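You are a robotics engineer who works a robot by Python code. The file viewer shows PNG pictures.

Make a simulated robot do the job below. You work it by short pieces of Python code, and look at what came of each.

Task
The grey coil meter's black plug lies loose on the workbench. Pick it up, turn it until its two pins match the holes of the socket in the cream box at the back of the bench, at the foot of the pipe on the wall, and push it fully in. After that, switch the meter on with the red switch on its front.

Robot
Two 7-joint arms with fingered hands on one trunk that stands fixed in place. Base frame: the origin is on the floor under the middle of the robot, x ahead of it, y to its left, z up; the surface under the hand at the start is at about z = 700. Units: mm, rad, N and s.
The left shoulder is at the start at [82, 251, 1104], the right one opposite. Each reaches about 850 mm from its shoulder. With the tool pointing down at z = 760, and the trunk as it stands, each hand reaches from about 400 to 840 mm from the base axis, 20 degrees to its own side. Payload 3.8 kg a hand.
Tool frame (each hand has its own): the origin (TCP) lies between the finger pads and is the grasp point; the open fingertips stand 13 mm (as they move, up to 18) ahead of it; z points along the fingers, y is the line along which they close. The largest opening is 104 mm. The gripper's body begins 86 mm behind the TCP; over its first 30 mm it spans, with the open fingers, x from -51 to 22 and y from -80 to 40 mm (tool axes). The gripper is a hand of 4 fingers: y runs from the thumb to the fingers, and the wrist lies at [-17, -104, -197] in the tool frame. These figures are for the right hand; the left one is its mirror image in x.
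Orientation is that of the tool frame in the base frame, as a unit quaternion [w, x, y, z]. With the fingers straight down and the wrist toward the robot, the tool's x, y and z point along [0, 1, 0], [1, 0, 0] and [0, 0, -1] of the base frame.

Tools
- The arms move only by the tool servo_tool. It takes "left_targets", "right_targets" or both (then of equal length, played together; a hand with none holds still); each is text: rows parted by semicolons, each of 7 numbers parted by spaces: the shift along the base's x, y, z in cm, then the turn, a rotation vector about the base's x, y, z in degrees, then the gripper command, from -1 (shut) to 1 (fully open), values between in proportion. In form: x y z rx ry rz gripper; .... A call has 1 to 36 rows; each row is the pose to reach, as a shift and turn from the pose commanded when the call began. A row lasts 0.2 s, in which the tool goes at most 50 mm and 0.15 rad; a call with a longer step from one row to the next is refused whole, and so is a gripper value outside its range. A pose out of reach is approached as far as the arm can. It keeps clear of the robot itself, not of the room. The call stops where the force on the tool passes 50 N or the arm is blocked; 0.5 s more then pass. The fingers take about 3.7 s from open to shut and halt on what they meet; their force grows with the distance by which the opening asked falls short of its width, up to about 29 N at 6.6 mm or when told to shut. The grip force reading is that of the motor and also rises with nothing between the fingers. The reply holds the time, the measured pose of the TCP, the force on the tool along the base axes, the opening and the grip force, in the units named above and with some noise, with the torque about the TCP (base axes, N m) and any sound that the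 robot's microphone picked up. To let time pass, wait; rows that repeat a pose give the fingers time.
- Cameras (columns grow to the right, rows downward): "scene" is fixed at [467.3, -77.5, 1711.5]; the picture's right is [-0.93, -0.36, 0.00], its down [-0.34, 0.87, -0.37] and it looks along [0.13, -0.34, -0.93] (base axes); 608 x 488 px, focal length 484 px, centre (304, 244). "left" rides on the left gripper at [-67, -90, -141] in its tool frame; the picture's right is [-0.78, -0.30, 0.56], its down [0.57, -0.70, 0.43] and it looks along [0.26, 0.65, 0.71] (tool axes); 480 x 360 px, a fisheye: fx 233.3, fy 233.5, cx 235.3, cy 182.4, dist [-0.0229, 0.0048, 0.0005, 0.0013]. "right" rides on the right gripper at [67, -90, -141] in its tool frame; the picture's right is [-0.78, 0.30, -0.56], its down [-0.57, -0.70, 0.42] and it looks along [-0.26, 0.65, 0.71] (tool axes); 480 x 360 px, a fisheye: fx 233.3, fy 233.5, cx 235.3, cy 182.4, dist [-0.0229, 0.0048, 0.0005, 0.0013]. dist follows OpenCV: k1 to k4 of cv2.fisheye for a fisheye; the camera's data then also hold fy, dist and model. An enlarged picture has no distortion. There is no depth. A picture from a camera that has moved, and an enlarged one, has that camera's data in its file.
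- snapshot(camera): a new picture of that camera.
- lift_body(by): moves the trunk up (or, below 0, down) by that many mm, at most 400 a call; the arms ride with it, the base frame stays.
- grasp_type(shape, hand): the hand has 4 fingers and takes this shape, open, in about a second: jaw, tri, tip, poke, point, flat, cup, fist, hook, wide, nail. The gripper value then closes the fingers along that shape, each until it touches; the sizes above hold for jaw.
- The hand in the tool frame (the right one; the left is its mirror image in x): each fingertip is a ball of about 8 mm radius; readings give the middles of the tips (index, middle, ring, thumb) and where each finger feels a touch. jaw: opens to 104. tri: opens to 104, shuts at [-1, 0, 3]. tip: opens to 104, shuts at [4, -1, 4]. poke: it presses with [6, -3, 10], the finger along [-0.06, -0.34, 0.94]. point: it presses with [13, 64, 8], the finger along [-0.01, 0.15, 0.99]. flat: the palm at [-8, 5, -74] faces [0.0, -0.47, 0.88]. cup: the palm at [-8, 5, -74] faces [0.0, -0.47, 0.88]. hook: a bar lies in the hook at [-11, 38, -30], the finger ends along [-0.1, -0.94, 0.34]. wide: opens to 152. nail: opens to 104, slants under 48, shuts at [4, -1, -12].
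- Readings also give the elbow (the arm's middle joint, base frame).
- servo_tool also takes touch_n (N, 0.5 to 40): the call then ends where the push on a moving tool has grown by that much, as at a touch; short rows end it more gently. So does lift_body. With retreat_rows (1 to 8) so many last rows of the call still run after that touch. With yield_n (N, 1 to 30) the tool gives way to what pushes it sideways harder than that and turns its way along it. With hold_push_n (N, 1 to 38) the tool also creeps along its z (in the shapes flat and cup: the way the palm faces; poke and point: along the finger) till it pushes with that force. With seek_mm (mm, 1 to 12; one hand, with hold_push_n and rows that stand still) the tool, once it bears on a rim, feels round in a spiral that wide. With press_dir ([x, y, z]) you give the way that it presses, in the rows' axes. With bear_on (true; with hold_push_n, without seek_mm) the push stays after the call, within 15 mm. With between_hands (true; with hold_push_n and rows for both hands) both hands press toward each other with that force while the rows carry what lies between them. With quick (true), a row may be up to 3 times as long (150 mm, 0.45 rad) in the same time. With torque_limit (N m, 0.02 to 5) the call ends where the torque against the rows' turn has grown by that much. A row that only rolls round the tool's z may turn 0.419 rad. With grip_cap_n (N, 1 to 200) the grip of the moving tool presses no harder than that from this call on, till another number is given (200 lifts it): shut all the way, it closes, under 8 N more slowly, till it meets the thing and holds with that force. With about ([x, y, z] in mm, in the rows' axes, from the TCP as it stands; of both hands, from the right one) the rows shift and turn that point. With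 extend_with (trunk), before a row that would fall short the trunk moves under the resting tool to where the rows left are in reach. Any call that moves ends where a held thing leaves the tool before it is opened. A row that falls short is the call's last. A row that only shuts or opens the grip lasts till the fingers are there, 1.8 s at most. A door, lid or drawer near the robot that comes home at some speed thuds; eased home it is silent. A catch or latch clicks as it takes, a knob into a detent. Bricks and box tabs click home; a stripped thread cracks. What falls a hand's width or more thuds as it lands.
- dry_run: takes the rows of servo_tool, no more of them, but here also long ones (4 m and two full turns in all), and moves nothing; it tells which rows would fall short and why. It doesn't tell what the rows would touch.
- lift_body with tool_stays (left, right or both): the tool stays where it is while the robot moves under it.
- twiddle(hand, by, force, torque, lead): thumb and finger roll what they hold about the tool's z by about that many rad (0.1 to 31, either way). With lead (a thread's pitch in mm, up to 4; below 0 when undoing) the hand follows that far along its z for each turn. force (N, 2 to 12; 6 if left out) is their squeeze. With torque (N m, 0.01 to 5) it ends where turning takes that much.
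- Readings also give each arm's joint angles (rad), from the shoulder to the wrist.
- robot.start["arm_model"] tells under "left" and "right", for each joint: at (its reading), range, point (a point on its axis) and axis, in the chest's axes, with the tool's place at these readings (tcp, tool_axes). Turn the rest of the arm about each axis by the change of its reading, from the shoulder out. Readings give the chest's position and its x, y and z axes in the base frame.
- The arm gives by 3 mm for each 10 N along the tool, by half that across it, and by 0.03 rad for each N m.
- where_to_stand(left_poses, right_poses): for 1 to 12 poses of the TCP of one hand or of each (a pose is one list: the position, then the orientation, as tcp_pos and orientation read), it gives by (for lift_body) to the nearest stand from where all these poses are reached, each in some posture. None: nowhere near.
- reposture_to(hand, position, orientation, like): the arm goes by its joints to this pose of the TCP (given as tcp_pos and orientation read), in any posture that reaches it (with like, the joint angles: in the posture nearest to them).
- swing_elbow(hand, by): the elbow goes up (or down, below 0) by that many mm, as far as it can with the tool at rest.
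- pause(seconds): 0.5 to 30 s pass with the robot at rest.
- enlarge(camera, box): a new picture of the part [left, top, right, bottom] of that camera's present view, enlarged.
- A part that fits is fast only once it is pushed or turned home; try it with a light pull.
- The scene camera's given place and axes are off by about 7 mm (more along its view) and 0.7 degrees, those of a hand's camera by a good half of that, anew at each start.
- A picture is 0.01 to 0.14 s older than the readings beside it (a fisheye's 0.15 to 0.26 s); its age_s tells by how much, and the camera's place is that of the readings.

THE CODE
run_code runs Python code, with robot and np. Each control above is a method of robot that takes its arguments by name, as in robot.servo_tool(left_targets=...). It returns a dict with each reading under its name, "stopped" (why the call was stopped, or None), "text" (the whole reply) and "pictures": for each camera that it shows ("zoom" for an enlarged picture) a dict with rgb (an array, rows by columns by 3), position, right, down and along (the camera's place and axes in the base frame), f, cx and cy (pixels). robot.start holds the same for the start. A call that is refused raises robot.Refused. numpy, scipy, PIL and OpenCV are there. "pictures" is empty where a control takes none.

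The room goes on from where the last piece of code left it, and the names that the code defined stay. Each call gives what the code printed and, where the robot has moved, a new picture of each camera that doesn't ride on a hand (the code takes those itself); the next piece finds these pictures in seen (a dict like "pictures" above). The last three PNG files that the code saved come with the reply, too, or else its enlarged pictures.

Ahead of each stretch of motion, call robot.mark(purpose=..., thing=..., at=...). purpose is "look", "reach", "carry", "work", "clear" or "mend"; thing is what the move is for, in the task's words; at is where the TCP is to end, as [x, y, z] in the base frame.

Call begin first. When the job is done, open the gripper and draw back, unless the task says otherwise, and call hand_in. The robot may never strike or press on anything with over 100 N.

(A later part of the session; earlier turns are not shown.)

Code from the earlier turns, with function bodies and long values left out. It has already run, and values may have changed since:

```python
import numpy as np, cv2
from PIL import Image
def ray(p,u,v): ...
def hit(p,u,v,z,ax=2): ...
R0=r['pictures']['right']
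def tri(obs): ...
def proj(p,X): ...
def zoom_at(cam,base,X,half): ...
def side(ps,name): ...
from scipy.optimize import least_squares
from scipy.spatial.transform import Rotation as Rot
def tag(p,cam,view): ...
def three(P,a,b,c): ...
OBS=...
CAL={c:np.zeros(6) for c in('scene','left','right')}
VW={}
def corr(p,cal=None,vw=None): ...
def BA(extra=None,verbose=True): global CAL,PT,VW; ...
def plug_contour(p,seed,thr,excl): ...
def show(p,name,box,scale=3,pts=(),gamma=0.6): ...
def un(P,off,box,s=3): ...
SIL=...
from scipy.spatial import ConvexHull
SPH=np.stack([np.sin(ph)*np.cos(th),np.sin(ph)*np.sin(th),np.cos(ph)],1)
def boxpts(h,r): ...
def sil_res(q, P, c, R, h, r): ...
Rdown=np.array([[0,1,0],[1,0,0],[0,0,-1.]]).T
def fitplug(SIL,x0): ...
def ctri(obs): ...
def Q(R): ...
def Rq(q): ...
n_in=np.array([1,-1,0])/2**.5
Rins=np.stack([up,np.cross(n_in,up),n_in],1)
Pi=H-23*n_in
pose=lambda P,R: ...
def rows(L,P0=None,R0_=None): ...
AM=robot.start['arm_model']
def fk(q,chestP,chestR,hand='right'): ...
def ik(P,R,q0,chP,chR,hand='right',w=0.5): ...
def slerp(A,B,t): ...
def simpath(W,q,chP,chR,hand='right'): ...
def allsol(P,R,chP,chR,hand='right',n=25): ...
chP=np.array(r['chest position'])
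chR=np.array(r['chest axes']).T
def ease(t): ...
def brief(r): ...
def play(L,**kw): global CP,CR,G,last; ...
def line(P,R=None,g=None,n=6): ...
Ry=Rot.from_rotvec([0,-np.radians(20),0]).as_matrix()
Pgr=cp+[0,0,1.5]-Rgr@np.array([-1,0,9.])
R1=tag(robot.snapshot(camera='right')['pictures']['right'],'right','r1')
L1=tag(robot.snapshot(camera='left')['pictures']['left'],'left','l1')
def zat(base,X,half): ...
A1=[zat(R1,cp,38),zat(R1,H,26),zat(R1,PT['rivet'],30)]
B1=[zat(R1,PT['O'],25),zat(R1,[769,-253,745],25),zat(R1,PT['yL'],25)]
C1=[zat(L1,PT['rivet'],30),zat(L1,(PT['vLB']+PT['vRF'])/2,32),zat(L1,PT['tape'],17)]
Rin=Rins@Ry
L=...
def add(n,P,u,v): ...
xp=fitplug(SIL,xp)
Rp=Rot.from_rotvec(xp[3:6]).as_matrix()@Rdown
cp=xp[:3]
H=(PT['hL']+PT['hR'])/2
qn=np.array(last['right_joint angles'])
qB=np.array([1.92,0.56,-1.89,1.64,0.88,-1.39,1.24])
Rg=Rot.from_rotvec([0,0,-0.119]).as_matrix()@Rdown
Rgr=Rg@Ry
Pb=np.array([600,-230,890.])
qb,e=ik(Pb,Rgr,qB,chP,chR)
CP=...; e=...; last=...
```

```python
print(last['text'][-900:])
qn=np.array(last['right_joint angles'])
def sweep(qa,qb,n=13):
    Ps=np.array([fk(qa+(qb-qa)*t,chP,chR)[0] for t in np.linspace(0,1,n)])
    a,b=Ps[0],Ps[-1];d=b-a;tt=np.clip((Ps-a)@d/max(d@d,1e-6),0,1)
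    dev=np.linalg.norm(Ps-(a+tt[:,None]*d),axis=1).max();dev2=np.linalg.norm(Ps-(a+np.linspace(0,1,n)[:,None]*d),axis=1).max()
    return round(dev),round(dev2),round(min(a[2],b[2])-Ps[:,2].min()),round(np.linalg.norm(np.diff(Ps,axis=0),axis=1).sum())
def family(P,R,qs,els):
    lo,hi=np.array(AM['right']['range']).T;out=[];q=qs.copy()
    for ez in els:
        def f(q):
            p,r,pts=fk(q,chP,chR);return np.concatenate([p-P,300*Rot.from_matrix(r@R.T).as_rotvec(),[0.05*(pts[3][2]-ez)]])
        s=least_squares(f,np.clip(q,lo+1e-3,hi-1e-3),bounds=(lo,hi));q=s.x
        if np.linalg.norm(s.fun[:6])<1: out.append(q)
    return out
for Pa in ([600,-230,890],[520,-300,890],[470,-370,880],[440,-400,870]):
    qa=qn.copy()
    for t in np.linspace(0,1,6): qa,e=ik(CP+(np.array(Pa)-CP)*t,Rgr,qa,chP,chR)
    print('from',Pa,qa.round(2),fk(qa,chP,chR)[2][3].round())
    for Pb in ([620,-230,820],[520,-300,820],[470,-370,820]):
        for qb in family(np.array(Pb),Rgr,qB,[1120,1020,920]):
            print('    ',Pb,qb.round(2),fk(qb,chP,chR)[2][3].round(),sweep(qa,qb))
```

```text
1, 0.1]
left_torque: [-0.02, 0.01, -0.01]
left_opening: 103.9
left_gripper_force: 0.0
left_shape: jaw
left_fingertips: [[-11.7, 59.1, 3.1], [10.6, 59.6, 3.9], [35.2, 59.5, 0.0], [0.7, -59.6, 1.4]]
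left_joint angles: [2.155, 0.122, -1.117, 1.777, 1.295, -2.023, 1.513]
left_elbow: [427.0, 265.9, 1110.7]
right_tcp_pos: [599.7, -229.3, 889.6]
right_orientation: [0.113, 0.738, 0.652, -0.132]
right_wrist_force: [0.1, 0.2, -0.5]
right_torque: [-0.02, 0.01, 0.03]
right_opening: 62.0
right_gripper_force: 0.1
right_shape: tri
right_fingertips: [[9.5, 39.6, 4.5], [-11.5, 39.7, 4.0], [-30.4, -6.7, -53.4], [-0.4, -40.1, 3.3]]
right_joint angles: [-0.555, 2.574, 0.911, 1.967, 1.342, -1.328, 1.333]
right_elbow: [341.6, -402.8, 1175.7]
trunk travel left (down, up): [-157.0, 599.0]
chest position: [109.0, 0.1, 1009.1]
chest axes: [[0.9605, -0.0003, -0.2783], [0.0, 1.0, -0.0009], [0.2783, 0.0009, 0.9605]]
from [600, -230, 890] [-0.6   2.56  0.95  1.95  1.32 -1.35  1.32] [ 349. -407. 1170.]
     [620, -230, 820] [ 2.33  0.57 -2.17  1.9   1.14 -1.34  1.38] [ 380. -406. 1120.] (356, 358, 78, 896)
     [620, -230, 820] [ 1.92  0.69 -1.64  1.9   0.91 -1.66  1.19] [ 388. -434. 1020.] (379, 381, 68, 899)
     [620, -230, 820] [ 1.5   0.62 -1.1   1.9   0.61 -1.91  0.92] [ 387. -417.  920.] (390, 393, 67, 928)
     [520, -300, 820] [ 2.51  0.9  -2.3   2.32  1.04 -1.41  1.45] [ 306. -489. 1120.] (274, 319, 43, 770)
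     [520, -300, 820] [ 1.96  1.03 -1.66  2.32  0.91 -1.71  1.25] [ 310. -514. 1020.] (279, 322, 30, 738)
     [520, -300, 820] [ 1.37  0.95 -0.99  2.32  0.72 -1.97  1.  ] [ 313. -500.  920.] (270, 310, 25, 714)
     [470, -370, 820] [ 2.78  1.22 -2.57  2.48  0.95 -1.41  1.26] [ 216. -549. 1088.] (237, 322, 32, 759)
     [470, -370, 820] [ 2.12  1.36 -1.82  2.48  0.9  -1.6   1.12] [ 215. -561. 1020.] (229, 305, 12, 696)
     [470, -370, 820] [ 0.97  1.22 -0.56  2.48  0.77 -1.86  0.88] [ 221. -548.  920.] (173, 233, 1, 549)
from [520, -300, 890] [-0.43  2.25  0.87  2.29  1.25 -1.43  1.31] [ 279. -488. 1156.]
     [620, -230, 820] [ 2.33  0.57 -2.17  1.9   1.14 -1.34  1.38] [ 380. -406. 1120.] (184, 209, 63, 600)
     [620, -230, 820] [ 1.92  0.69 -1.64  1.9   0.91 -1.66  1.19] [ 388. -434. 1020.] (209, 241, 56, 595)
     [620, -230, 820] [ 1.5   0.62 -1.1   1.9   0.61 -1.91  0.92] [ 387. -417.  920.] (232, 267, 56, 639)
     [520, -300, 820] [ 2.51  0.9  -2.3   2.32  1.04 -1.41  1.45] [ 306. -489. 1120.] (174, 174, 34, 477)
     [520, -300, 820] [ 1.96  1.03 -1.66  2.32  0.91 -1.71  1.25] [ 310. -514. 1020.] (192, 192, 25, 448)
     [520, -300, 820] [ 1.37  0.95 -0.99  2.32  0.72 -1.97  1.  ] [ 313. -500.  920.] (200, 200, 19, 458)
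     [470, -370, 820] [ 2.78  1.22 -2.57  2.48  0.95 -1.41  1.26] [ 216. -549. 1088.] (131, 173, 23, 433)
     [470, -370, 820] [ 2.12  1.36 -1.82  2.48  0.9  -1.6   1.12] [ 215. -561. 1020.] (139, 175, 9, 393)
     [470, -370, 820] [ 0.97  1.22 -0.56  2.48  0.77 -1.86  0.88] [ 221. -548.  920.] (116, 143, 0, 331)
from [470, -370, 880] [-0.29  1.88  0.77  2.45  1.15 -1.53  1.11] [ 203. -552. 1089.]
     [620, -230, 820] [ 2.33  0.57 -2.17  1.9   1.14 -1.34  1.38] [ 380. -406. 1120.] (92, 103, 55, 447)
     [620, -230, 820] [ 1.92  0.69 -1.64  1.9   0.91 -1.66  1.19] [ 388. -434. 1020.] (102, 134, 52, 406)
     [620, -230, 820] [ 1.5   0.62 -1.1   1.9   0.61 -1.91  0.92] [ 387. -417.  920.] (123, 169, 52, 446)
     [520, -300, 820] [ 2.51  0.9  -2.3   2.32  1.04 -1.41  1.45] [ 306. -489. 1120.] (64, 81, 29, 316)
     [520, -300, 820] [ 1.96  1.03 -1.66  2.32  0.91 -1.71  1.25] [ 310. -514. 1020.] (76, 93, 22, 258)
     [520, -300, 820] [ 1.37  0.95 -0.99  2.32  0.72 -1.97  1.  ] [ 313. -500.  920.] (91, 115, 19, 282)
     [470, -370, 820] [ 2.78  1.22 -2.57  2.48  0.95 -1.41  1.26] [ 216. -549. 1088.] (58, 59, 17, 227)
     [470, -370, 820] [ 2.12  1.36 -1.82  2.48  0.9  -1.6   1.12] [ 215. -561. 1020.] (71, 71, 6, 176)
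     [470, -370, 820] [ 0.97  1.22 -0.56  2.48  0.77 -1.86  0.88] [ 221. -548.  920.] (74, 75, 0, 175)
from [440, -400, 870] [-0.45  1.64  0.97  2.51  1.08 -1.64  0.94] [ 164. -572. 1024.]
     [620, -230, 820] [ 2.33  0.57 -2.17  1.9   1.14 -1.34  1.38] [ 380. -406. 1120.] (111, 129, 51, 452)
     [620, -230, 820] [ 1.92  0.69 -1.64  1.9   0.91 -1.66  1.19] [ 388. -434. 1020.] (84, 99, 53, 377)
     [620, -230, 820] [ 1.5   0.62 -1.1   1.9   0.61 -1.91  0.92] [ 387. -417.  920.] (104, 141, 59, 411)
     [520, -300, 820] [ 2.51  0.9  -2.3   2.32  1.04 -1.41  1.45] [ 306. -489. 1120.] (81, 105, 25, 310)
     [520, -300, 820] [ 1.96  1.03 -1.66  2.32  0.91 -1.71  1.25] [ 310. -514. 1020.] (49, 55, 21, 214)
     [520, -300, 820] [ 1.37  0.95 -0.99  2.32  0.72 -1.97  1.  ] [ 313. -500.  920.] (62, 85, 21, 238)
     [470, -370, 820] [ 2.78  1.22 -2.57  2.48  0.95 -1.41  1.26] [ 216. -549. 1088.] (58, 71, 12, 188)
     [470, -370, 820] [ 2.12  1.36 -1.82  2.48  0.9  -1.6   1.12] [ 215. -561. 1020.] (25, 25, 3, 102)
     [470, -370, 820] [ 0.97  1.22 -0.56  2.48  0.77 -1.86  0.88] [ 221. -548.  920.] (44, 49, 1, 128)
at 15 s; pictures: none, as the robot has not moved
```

```python
robot.mark(purpose='mend',thing='arm posture for the black plug',at=[560,-270,800])
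r=play(line([465,-375,885],Rgr,0.2,n=8))
qa=np.array(r['right_joint angles'])
best=None
for Pb in ([590,-255,800],[560,-270,800],[530,-290,805],[490,-340,815]):
    for qb in family(np.array(Pb),Rgr,qB,[1000]):
        s=sweep(qa,qb);print(Pb,qb.round(2),s)
        if best is None and s[1]<150 and s[2]<=32: best=(np.array(Pb,float),qb)
if best:
    r=robot.reposture_to(hand='right',position=[float(a) for a in best[0]],orientation=Q(Rgr),like=[float(a) for a in best[1]]);last=r;brief(r)
    CP=np.array(r['right_tcp_pos']);CR=Rq(r['right_orientation'])
    Pgr=cp+[0,0,1.5]-Rgr@np.array([-1.5,0,4.5]);Pi=H-18*n_in
    L=[(Pgr+[0,0,40],Rgr,0),(Pgr,Rgr,0),(Pgr+[0,0,40],Rgr,0)]+[(Pgr+[0,0,40]+(Pi-50*n_in-Pgr-[0,0,40])*t,slerp(Rgr,Rin,t),0) for t in np.linspace(0,1,25)[1:]]+[(Pi+10*n_in,Rin,0)]
    print(robot.dry_run(right_targets=rows(L))['text'])
```

```text
t 17.2 stopped None
   right_tcp_pos [464.3, -374.4, 885.5]
   right_orientation [0.119, 0.736, 0.654, -0.128]
   right_wrist_force [0.0, 0.2, -0.5]
   right_torque [0.02, 0.01, -0.02]
   right_opening 62.0
   right_gripper_force 0.1
   right_shape tri
   right_fingertips [[9.5, 39.6, 4.5], [-11.5, 39.7, 4.0], [-30.4, -6.7, -53.4], [-0.4, -40.1, 3.3]]
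   right_joint angles [-0.264, 1.819, 0.78, 2.484, 1.145, -1.566, 1.075]
   right_elbow [190.0, -558.8, 1074.3]
   right joints allow a turn about the tool's z of [1.745, -4.014]
   chest position [108.6, -0.1, 1009.4]
[590, -255, 800] [ 1.84  0.8  -1.6   2.04  0.85 -1.69  1.21] (89, 108, 29, 341)
[560, -270, 800] [ 1.84  0.89 -1.61  2.16  0.85 -1.71  1.24] (82, 97, 22, 301)
[530, -290, 805] [ 1.84  0.99 -1.59  2.28  0.85 -1.74  1.24] (75, 87, 16, 259)
[490, -340, 815] [ 1.83  1.22 -1.53  2.43  0.87 -1.7   1.15] (65, 69, 6, 186)
t 21.9 stopped None
   right_tcp_pos [589.5, -254.4, 801.2]
   right_orientation [0.116, 0.737, 0.653, -0.131]
   right_wrist_force [0.0, -0.4, -0.3]
   right_torque [-0.01, -0.04, -0.03]
   right_opening 62.0
   right_gripper_force 0.1
   right_shape tri
   right_fingertips [[9.5, 39.6, 4.5], [-11.5, 39.7, 4.0], [-30.4, -6.7, -53.4], [-0.4, -40.1, 3.3]]
   right_joint angles [1.794, 0.813, -1.539, 2.063, 0.82, -1.726, 1.19]
   right_elbow [364.3, -464.2, 987.5]
   chest position [109.1, 0.1, 1009.0]
every row is in reach
right fingertips at the last pose, as now bent (base frame): [[684.0, -572.0, 804.0], [679.0, -567.0, 784.0], [668.0, -491.0, 786.0], [737.0, -513.0, 795.0]]
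at 22 s; pictures: scene
```

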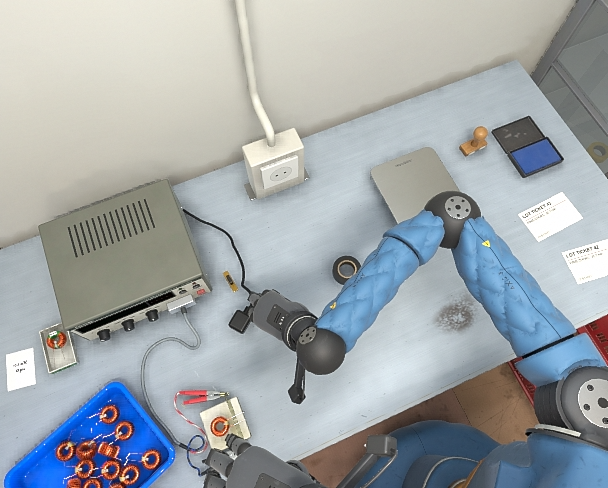

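```python
def bez(C,t):
    C=[np.array(c,float) for c in C]
    while len(C)>1: C=[a+(b-a)*t for a,b in zip(C,C[1:])]
    return C[0]
print(Pgr)
L=[(bez([CP,Pgr+[0,0,62],Pgr+[0,0,52],Pgr],ease(t)),slerp(CR,Rgr,ease(t)),0.2) for t in np.linspace(0,1,11)[1:]]
print(np.array([l[0] for l in L]).round())
robot.mark(purpose='reach',thing='black plug',at=[float(a) for a in Pgr])
r=play(L)
R2=tag(robot.snapshot(camera='right')['pictures']['right'],'right','r2')
L2=tag(robot.snapshot(camera='left')['pictures']['left'],'left','l2')
A2=[zat(R2,cp,65),zat(L2,cp,25)];side(A2,'a.png')
Image.fromarray(R2['rgb']).resize((960,720),Image.LANCZOS).save('r.png')
def tips(r): return np.array(r['right_tcp_pos'])+np.array(r['right_fingertips'])@Rq(r['right_orientation']).T
print((tips(r)-cp)@Rp)
def hull(q,X):
    uv=proj(q,X);h=uv[ConvexHull(uv).vertices];return np.concatenate([np.linspace(a,b,max(2,int(np.linalg.norm(a-b)/4))) for a,b in zip(h,np.roll(h,-1,0))])
q=corr(A2[0])
show(A2[0],'o.png',(0,0,480,480),2,[(hull(q,cp+boxpts(xp[6:9],xp[9])@Rp.T),(255,0,0))]+[(hull(q,t+8*SPH),(0,255,0)) for t in tips(r)[[0,1,3]]]);
```

```text
[ 673.809 -225.39   738.573]
[[ 596. -252.  801.]
 [ 613. -246.  801.]
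 [ 633. -239.  799.]
 [ 651. -233.  796.]
 [ 663. -229.  789.]
 [ 670. -227.  779.]
 [ 673. -226.  767.]
 [ 674. -225.  753.]
 [ 674. -225.  743.]
 [ 674. -225.  739.]]
t 24.3 stopped None
   right_tcp_pos [673.1, -224.5, 737.0]
   right_orientation [0.116, 0.737, 0.653, -0.131]
   right_wrist_force [0.0, 0.0, 0.0]
   right_torque [0.0, 0.02, -0.01]
   right_opening 62.0
   right_gripper_force 0.1
   right_shape tri
   right_fingertips [[9.5, 39.6, 4.5], [-11.5, 39.7, 4.0], [-30.4, -6.7, -53.4], [-0.4, -40.1, 3.3]]
   right_joint angles [1.7, 0.597, -1.587, 1.66, 0.714, -1.534, 1.121]
   right_elbow [399.4, -405.4, 957.3]
   right joints allow a turn about the tool's z of [1.745, -2.094]
   chest position [108.3, 0.4, 1009.1]
[[ 11.04   38.79    4.008]
 [ -8.515  38.883  -3.665]
 [ -6.481  -7.247 -64.269]
 [  2.318 -40.908  -0.866]]
at 24 s; pictures: scene, a.png, r.png, o.png
```

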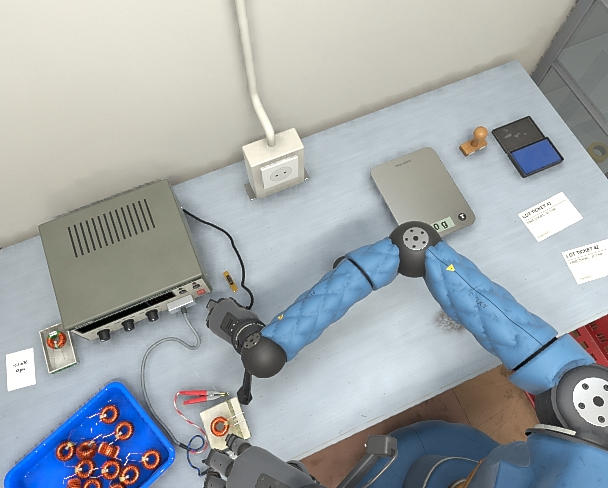

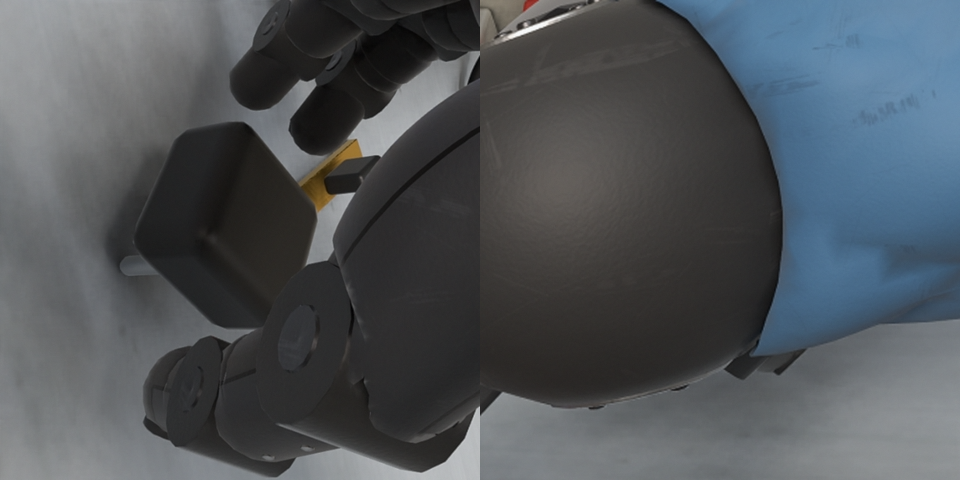

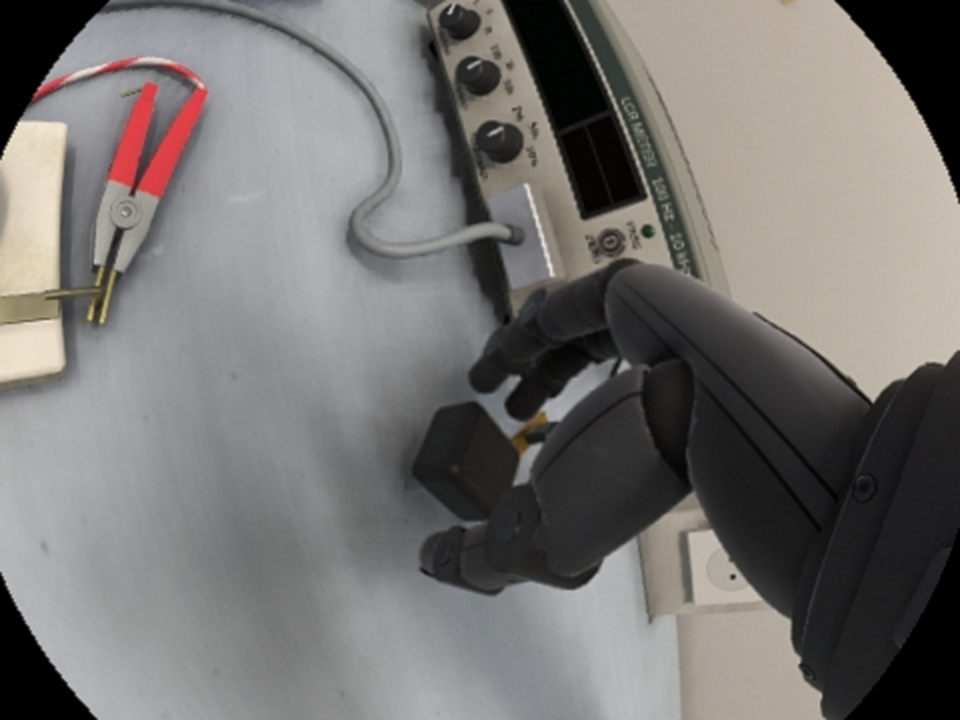

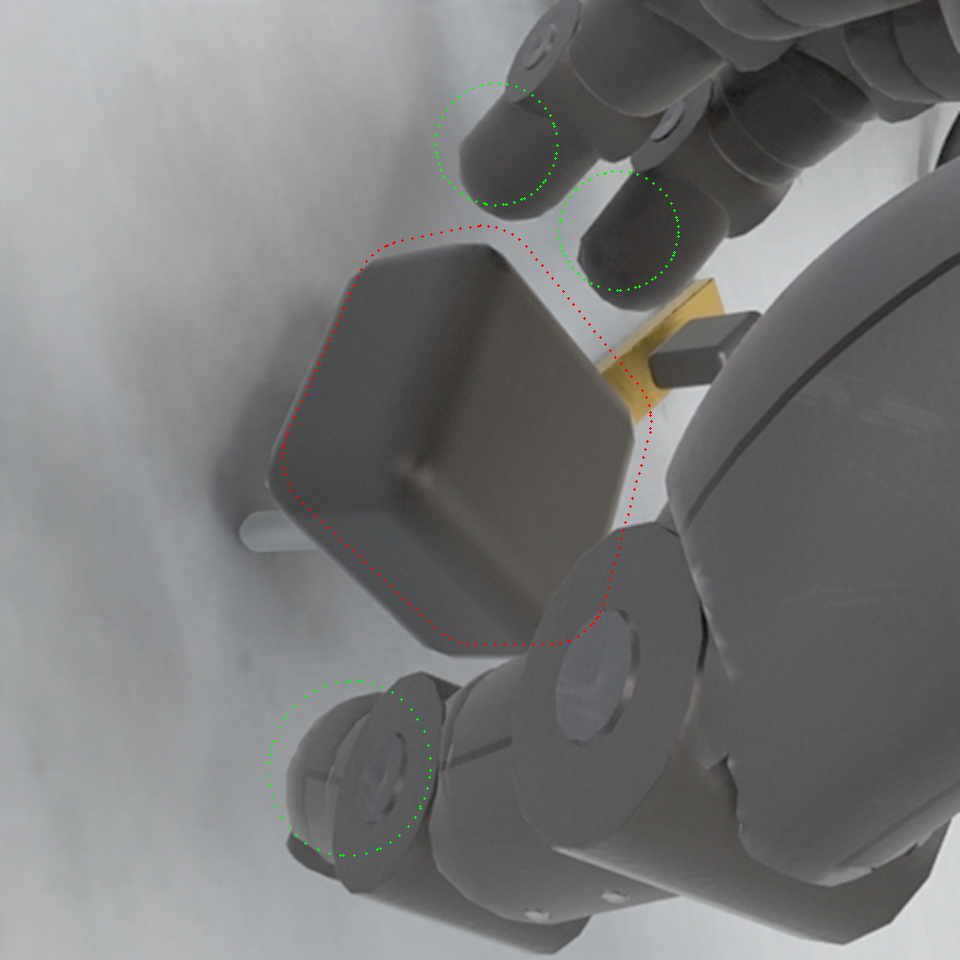

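```python
R2=tag(robot.snapshot(camera='right')['pictures']['right'],'right','r2')
A2=[zat(R2,cp,65),zat(R2,PT['O'],25),zat(R2,PT['rivet'],30),zat(R2,H,26)];side(A2,'a.png')
q=corr(A2[0])
show(A2[0],'o.png',(0,0,480,480),2,[(hull(q,cp+boxpts(xp[6:9],xp[9])@Rp.T),(255,0,0))]+[(hull(q,t+8*SPH),(0,255,0)) for t in tips(r)[[0,1,3]]]+[(hull(A2[0],t+8*SPH),(0,0,255)) for t in tips(r)[[0,1,3]]]);
Rt=Rq(r['right_orientation']);print(Rt.T@(R2['position']-r['right_tcp_pos']),Rt.T@(A2[0]['position']-r['right_tcp_pos']))
print(Rq(robot.start['right_orientation']).T@(R0['position']-robot.start['right_tcp_pos']))
s=robot.snapshot(camera='right');print(s.keys(),s['text'])
```

```text
[  66.202  -89.872 -140.288] [  66.202  -89.872 -140.288]
[  66.6    -89.401 -141.648]
dict_keys(['stopped', 'text', 'taken', 'pictures']) taken
at 24 s; pictures: a.png, o.png
```

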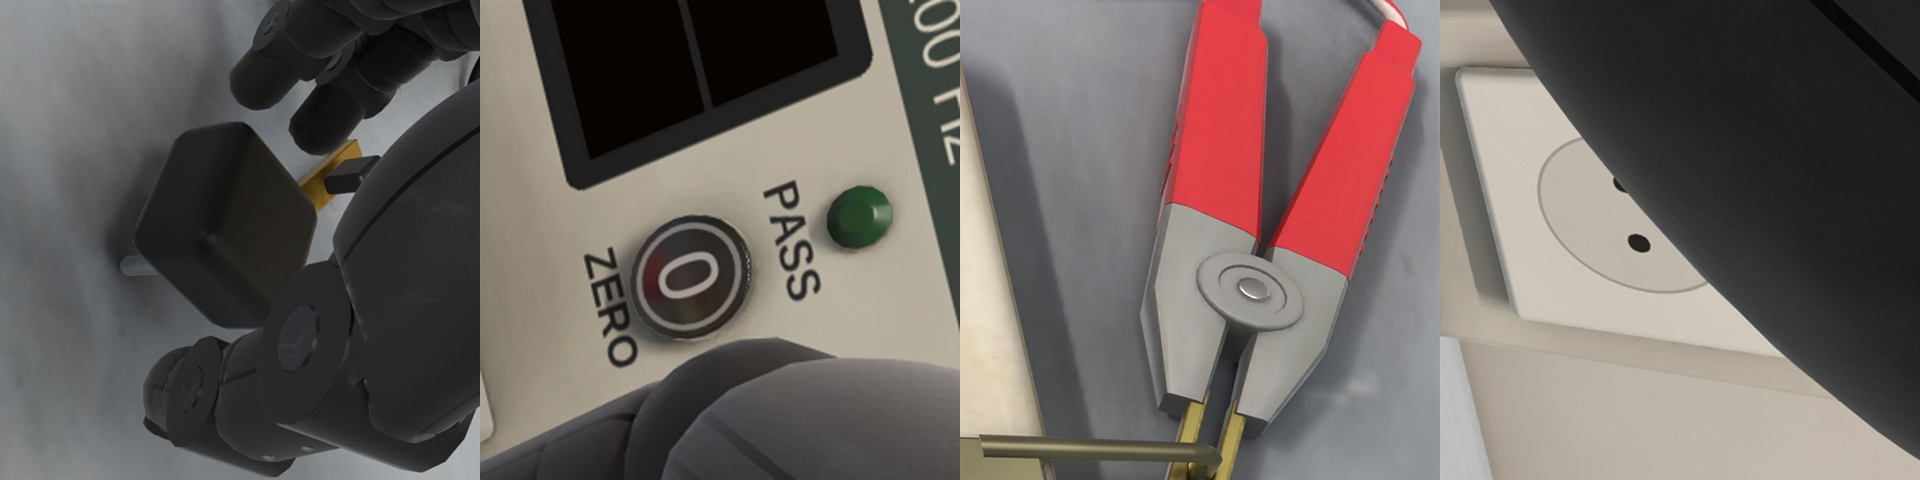

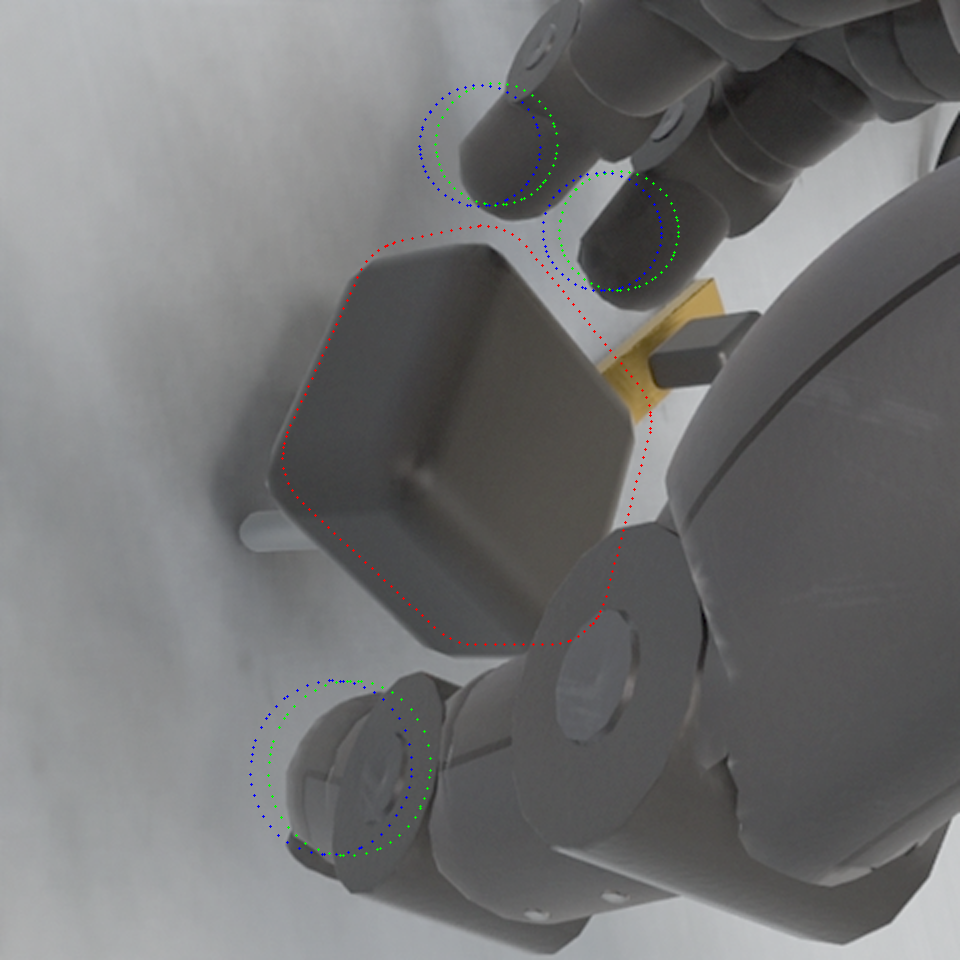

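```python
add('O',A2,688,276);add('gled',A2,857,217);add('rivet',A2,1253,288);add('hR',A2,1638.5,243);add('pin',A2,130,266)
Mt=np.mean([Rq(o).T@np.stack([p['right'],p['down'],p['along']],1) for o,p in [(robot.start['right_orientation'],R0),(r['right_orientation'],R2),([0.116,0.734,0.656,-0.129],R1)]],0)
U,_,Vt=np.linalg.svd(Mt);Mt=U@Vt;Ct=np.array([66.8,-89.8,-141.])
def intool(p,cal=None):
    q=dict(p);q['position']=Ct;q['right'],q['down'],q['along']=Mt.T;q['view']=None;return corr(q,cal,{})
FT=[(A2[0],260,79.5,r['right_fingertips'][0]),(A2[0],319.5,125,r['right_fingertips'][1]),(A2[0],183.5,389.5,r['right_fingertips'][3])]
def extra(P,cal,vw):
    out=[]
    for p,u,v,X in FT:
        o,d=ray(intool(p,cal),u,v);out+=list(np.cross(d,np.array(X)-o)/0.6)
    out.append((np.linalg.norm(P['hL']-P['hR'])-19)/0.2)
    return out
import inspect,re
def BA(extra=None,verbose=True):
    global CAL,VW,PT
    names=[n for n in OBS if len(OBS[n])>1];views=sorted({o[0]['view'] for n in names for o in OBS[n]}-{'s'})
    X0=[tri(OBS[n])[0] for n in names];cams=['scene','left','right']
    def unpack(x):
        cal={c:x[6*i:6*i+6] for i,c in enumerate(cams)};k=18
        vw={v:x[k+6*i:k+6*i+6] for i,v in enumerate(views)};k+=6*len(views)
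        return cal,vw,{n:x[k+3*i:k+3*i+3] for i,n in enumerate(names)}
    loc={}
    for n in names:
        for j,(p,u,v) in enumerate(OBS[n]):
            o,d=ray(p,u,v);dd=np.linalg.solve(np.stack([p['right'],p['down'],p['along']],1),d);loc[n,j]=dd/np.linalg.norm(dd)
    def res(x,show=False):
        cal,vw,P=unpack(x);r=[];cache={}
        for n in names:
            e=[]
            for j,(p,u,v) in enumerate(OBS[n]):
                if p['view'] not in cache:
                    q=corr(p,cal,vw);cache[p['view']]=(q['position'],np.stack([q['right'],q['down'],q['along']],1))
                o,M=cache[p['view']];d=M@loc[n,j];w=P[n]-o;er=w-d*(d@w);r+=list(er/(0.2+np.linalg.norm(w)*0.0003));e.append(np.linalg.norm(er))
            if show: print(n,P[n].round(1),np.array(e).round(2))
        r+=list(cal['scene']/np.array([4,4,7,.007,.007,.007]))
        for c in('left','right'): r+=list(cal[c]/np.array([2.5,2.5,3.5,.004,.004,.004]))
        for v in views: r+=list(vw[v]/np.array([.7,.7,.7,.003,.003,.003]))
        if extra: r+=list(extra(P,cal,vw))
        return np.array(r)
    s=least_squares(res,np.concatenate([np.zeros(18+6*len(views))]+X0),x_scale='jac',loss='soft_l1',f_scale=2,max_nfev=25);CAL,VW,PT=unpack(s.x)
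    if verbose:
        res(s.x,True)
        for c in cams: print(c,CAL[c][:3],np.degrees(CAL[c][3:]))
        for v in views: print(v,VW[v][:3],np.degrees(VW[v][3:]))
        print('cost',s.cost,np.round(extra(PT,CAL,VW),1))
BA(extra)
P2=np.array([(480,243),(440,245),(385,256),(352,283),(315,362),(272,460),(276,500),(350,575),(425,643),(460,656),(510,657),(620,495),(633,435),(625,400),(570,331),(515,268)])/2-.5
SIL.append((A2[0],P2))
xp=fitplug(SIL,xp);Rp=Rot.from_rotvec(xp[3:6]).as_matrix()@Rdown;cp=xp[:3];print(xp,Rp.T)
def toolpose(p):
    a=corr(p);b=intool(p);Ma=np.stack([a['right'],a['down'],a['along']],1);Mb=np.stack([b['right'],b['down'],b['along']],1)
    R=Ma@Mb.T;return a['position']-R@b['position'],R
Pt,Rt=toolpose(R2);print(Pt,r['right_tcp_pos'])
print((Pt+np.array(r['right_fingertips'])@Rt.T-cp)@Rp)
```

```text
gled [ 793.6 -231.7  802.2] [0.47 0.51 0.35 0.14 0.14]
rled [ 773.6 -251.4  802.8] [0.29 0.1  0.11]
screw [ 778.5 -291.4  738.2] [0.06 0.03 0.06]
C [ 772.7 -250.1  781.5] [0.2  0.13 0.08]
O [ 792.  -230.2  782.1] [0.31 0.3  0.2  0.07 0.09]
I [ 772.5 -253.6  761.9] [0.17 0.19 0.14]
hL [ 718.1 -536.5  793.8] [0.1  0.05 0.06]
hR [ 704.6 -549.9  793.9] [0.11 0.04 0.08 0.07]
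flR [ 667.7 -605.   703. ] [0.13 0.09]
rivet [669.  -75.1 712.5] [0.36 0.34 0.18 0.2  0.15 0.06]
w1 [594.9 -71.6 716.5] [0.21 0.14 0.13 0.14]
w2 [585.4 -61.5 716.9] [0.24 0.17 0.08 0.12]
vLB [1051.1 -260.1  825.1] [0.37 0.17 0.25 0.22]
vLF [1001.2 -210.8  825.5] [0.56 0.07 0.08 0.26]
vRB [ 940.1 -371.   825.6] [0.35 0.08 0.11 0.27]
vRF [ 890.2 -321.4  825.7] [0.2  0.17 0.08 0.2 ]
tape [ 507.8 -417.9  718.6] [0.38 0.11 0.36 0.15]
yL [ 719.  -285.2  701.9] [0.38 0.3  0.12 0.08]
yR [ 711.6 -293.7  702.9] [0.22 0.81 0.29]
pin [ 663.3 -225.3  701.1] [0.39 0.28 0.05]
scene [-4.205  1.458  0.425] [-0.054 -0.214 -0.307]
left [-0.334  0.748 -2.205] [ 0.252 -0.034  0.105]
right [-4.509 -1.019  0.549] [-0.045 -0.184 -0.247]
l0 [-0.048 -0.097  0.02 ] [ 0.068 -0.042 -0.03 ]
l1 [ 0.022  0.156 -0.105] [0.059 0.022 0.09 ]
r0 [0.158 0.146 0.146] [-0.07   0.039 -0.057]
r1 [-0.201  0.472  0.476] [-0.129 -0.116  0.032]
r2 [ 0.148 -0.535 -0.644] [ 0.113  0.115 -0.025]
cost 21.082056351116073 [ 0.7  0.7 -0.3 -0.3  0.7 -0.9 -0.1 -1.5  0.5 -0.1]
rms 0.26161006793295216
[ 673.105 -226.634  729.909    0.001    0.002   -0.116   20.223   18.201   12.115    6.85 ] [[ 0.115  0.993  0.001]
 [ 0.993 -0.115 -0.002]
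 [-0.002  0.001 -1.   ]]
[ 673.027 -224.676  737.143] [673.1, -224.5, 737.0]
[[  9.109  39.333   0.206]
 [-10.426  39.323  -7.52 ]
 [ -8.1    -7.169 -67.835]
 [  0.626 -40.418  -4.205]]
at 24 s; pictures: none, as the robot has not moved
```

```python
Pc=CP+Rp@np.array([0.8,0.5,2.2])
robot.mark(purpose='reach',thing='black plug',at=[float(a) for a in Pc])
r=play([(Pc,CR,0.05),(Pc,CR,-0.1),(Pc,CR,-0.22),(Pc,CR,-0.32),(Pc,CR,-1),(Pc,CR,-1)])
R3=tag(robot.snapshot(camera='right')['pictures']['right'],'right','r3');VW['r3']=VW['r2'].copy()
A3=zat(R3,cp,55);q=corr(A3)
show(A3,'o.png',(0,0,480,480),2,[(hull(q,cp+boxpts(xp[6:9],xp[9])@Rp.T),(255,0,0))]+[(hull(intool(A3),t+8*SPH),(0,255,0)) for t in np.array(r['right_fingertips'])[[0,1,3]]]);
print((tips(r)-cp)@Rp)
```

```text
t 26.6 stopped None
   right_tcp_pos [674.1, -223.3, 734.7]
   right_orientation [0.115, 0.738, 0.652, -0.13]
   right_wrist_force [-0.2, 0.1, -0.4]
   right_mean force [-0.12, 0.28, 0.13]
   right_torque [0.03, -0.01, 0.01]
   right_opening 30.0
   right_gripper_force 28.5
   right_shape tri
   right_fingertips [[9.3, 24.0, 2.8], [-10.7, 24.1, 3.0], [-29.9, -6.8, -61.6], [-0.1, -22.2, 1.6]]
   right_touch [[8.7, 18.2, 3.5], [-10.4, 19.1, 3.3], None, [-0.1, -16.9, 2.5]]
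   right_joint angles [1.696, 0.593, -1.587, 1.653, 0.71, -1.531, 1.121]
   right_elbow [407.2, -406.3, 956.6]
   right joints allow a turn about the tool's z of [1.745, -2.094]
   chest position [108.3, 0.4, 1009.1]
[[ 11.019  24.667   0.984]
 [ -7.837  24.606  -5.686]
 [ -3.478  -6.392 -72.893]
 [  2.964 -21.606  -3.277]]
at 27 s; pictures: scene, o.png
```

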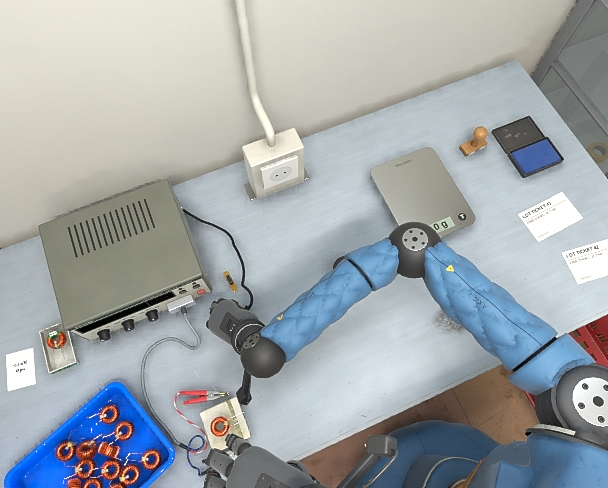

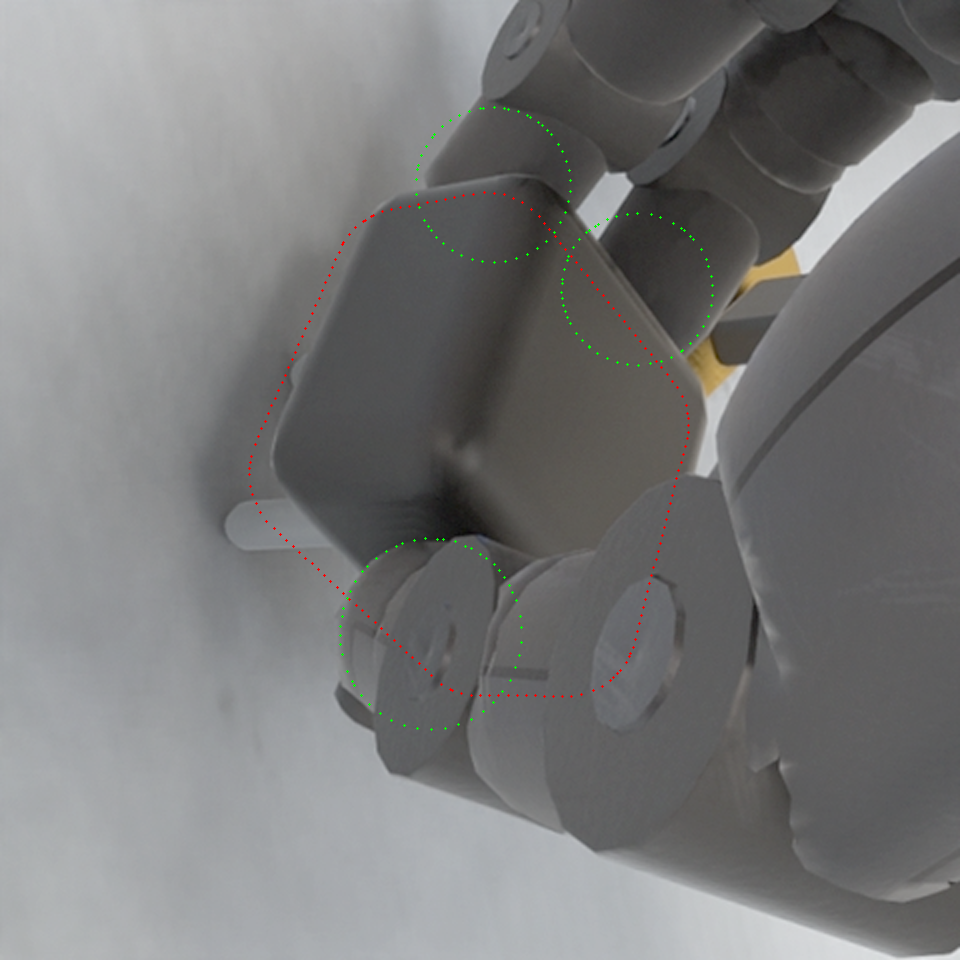

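```python
H=(PT['hL']+PT['hR'])/2
Ppre=H-50*n_in+[0,0,2]
P0,R0c=CP.copy(),CR.copy()
Pm=Ppre+[-3,35,18]
L=[]
for t in np.linspace(0,1,23)[1:]:
    s=ease(t);rt=np.clip((t-0.1)/0.9,0,1);rt=0.5*ease(rt)+0.5*rt
    L.append((bez([P0,P0+[0,0,90],P0+[-10,-100,95],Pm],s),slerp(R0c,Rin,0.82*rt),-1))
print(np.array([l[0] for l in L]).round()[::2])
d=robot.dry_run(right_targets=rows(L+[(Ppre,Rin,-1),(Ppre+45*n_in,Rin,-1)]));print(d['text'])
q=np.array(last['right_joint angles'])
for P,R,g in L+[(Ppre,Rin,-1)]:
    q,e=ik(P,R,q,chP,chR)
    print(q.round(2),round(e,1),fk(q,chP,chR)[2][3].round())
if 'every row' in d['text']:
    robot.mark(purpose='carry',thing='black plug to the socket',at=[float(a) for a in Ppre])
    r=play(L)
    R4=tag(robot.snapshot(camera='right')['pictures']['right'],'right','r4')
    Image.fromarray(R4['rgb']).resize((960,720),Image.LANCZOS).save('r.png')
```

```text
[[ 674. -225.  738.]
 [ 674. -225.  749.]
 [ 674. -230.  768.]
 [ 673. -241.  787.]
 [ 672. -262.  804.]
 [ 670. -293.  815.]
 [ 670. -332.  821.]
 [ 670. -375.  822.]
 [ 671. -417.  819.]
 [ 672. -451.  816.]
 [ 673. -470.  814.]]
every row is in reach
right fingertips at the last pose, as now bent (base frame): [[695.0, -561.0, 802.0], [691.0, -557.0, 783.0], [665.0, -487.0, 788.0], [725.0, -526.0, 794.0]]
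[ 1.7   0.58 -1.59  1.62  0.72 -1.52  1.1 ] 0.0 [ 404. -403.  959.]
[ 1.7   0.58 -1.58  1.63  0.72 -1.53  1.1 ] 0.0 [ 404. -404.  961.]
[ 1.71  0.59 -1.57  1.65  0.71 -1.55  1.14] 0.0 [ 403. -406.  962.]
[ 1.71  0.6  -1.57  1.68  0.67 -1.57  1.21] 0.0 [ 401. -409.  963.]
[ 1.71  0.61 -1.56  1.72  0.64 -1.61  1.29] 0.0 [ 399. -413.  964.]
[ 1.71  0.63 -1.55  1.75  0.6  -1.64  1.38] 0.0 [ 397. -418.  964.]
[ 1.7   0.65 -1.54  1.79  0.55 -1.68  1.47] 0.0 [ 393. -423.  964.]
[ 1.7   0.67 -1.53  1.83  0.5  -1.73  1.57] 0.0 [ 390. -428.  962.]
[ 1.68  0.69 -1.52  1.86  0.44 -1.77  1.67] 0.0 [ 385. -435.  960.]
[ 1.67  0.72 -1.51  1.88  0.39 -1.81  1.77] 0.0 [ 380. -441.  957.]
[ 1.65  0.74 -1.51  1.9   0.33 -1.84  1.87] 0.0 [ 374. -448.  953.]
[ 1.63  0.77 -1.5   1.91  0.27 -1.87  1.97] 0.0 [ 367. -455.  948.]
[ 1.6   0.8  -1.49  1.91  0.22 -1.9   2.07] 0.0 [ 361. -462.  944.]
[ 1.57  0.82 -1.48  1.9   0.17 -1.92  2.17] 0.0 [ 354. -468.  939.]
[ 1.54  0.84 -1.47  1.88  0.13 -1.93  2.27] 0.0 [ 348. -473.  934.]
[ 1.51  0.86 -1.45  1.86  0.09 -1.94  2.36] 0.0 [ 343. -476.  929.]
[ 1.49  0.87 -1.44  1.82  0.07 -1.94  2.46] 0.0 [ 338. -479.  924.]
[ 1.46  0.87 -1.42  1.78  0.04 -1.95  2.54] 0.0 [ 336. -480.  920.]
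[ 1.44  0.87 -1.4   1.74  0.03 -1.95  2.62] 0.0 [ 334. -480.  916.]
[ 1.43  0.87 -1.38  1.7   0.02 -1.96  2.69] 0.0 [ 334. -478.  912.]
[ 1.41  0.85 -1.36  1.66  0.01 -1.97  2.75] 0.0 [ 336. -476.  909.]
[ 1.4   0.84 -1.35  1.64  0.01 -1.99  2.79] 0.0 [ 338. -472.  906.]
[ 1.19  0.65 -0.96  1.36 -0.25 -1.99  3.  ] 0.0 [ 345. -429.  849.]
t 31.5 stopped None
   right_tcp_pos [673.1, -472.3, 814.7]
   right_orientation [0.226, 0.855, -0.126, 0.449]
   right_wrist_force [0.5, 0.6, -1.0]
   right_torque [0.0, 0.01, 0.05]
   right_opening 29.5
   right_gripper_force 28.2
   right_shape tri
   right_fingertips [[9.3, 24.0, 2.8], [-10.7, 24.1, 3.0], [-30.1, -4.4, -63.6], [-0.1, -22.2, 1.6]]
   right_touch [[9.0, 19.5, 2.6], [-11.2, 18.4, 3.4], None, [0.1, -16.2, 2.4]]
   right_joint angles [1.4, 0.855, -1.346, 1.665, -0.003, -1.991, 2.796]
   right_elbow [335.0, -474.5, 902.7]
   right joints allow a turn about the tool's z of [0.175, -2.618]
   chest position [108.0, 0.1, 1009.6]
at 31 s; pictures: scene, r.png
```

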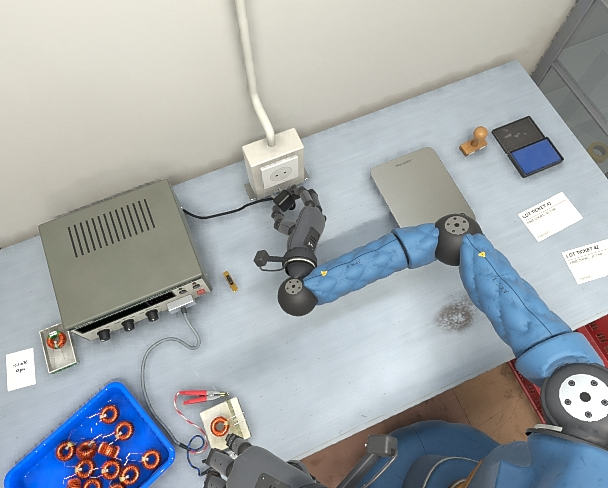

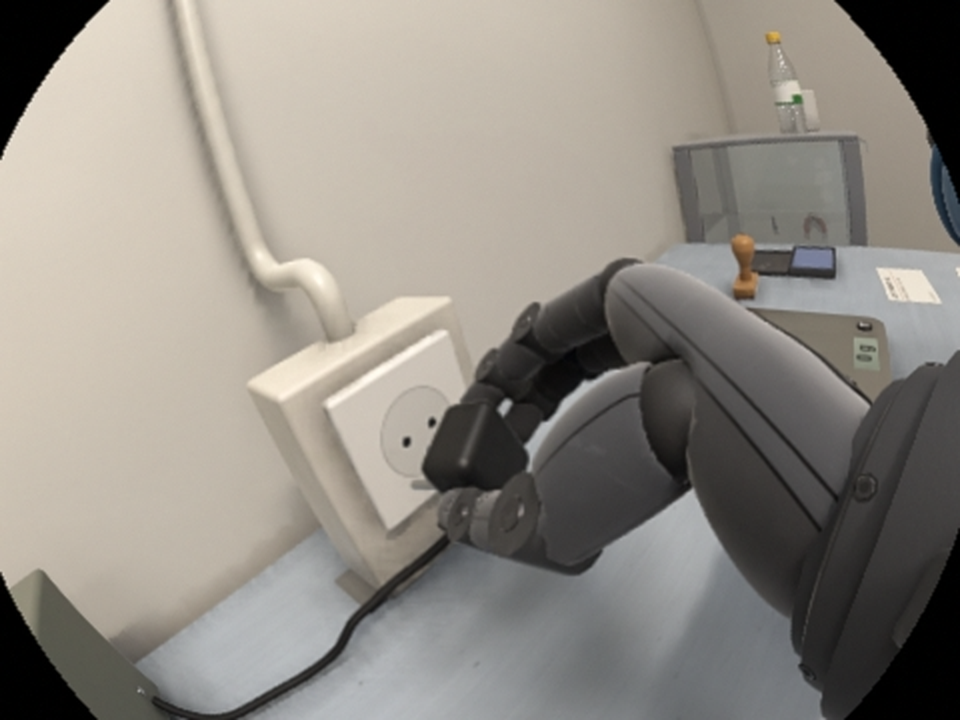

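```python
S4=tag(robot.snapshot(camera='scene')['pictures']['scene'],'scene','s')
L4=tag(robot.snapshot(camera='left')['pictures']['left'],'left','l4');VW['l4']=VW['l1'].copy()
Pt,Rt=toolpose(R4)
ZR=zat(R4,Pt+Rt@[5,0,12],42);ZH=zat(R4,H,50)
ZS=zat(S4,Pt+Rt@[5,0,20],40);ZL=zat(L4,(Pt+H)/2,22)
show(ZR,'a.png',(0,0,480,480),2);show(ZH,'b.png',(0,0,480,480),2,gamma=1.2)
Image.fromarray(np.concatenate([show(ZS,None,(150,0,550,400),2,gamma=0.8),show(ZL,None,(0,40,480,440),2,gamma=.8)],1)).save('c.png')
```

```text
at 31 s; pictures: a.png, b.png, c.png
```

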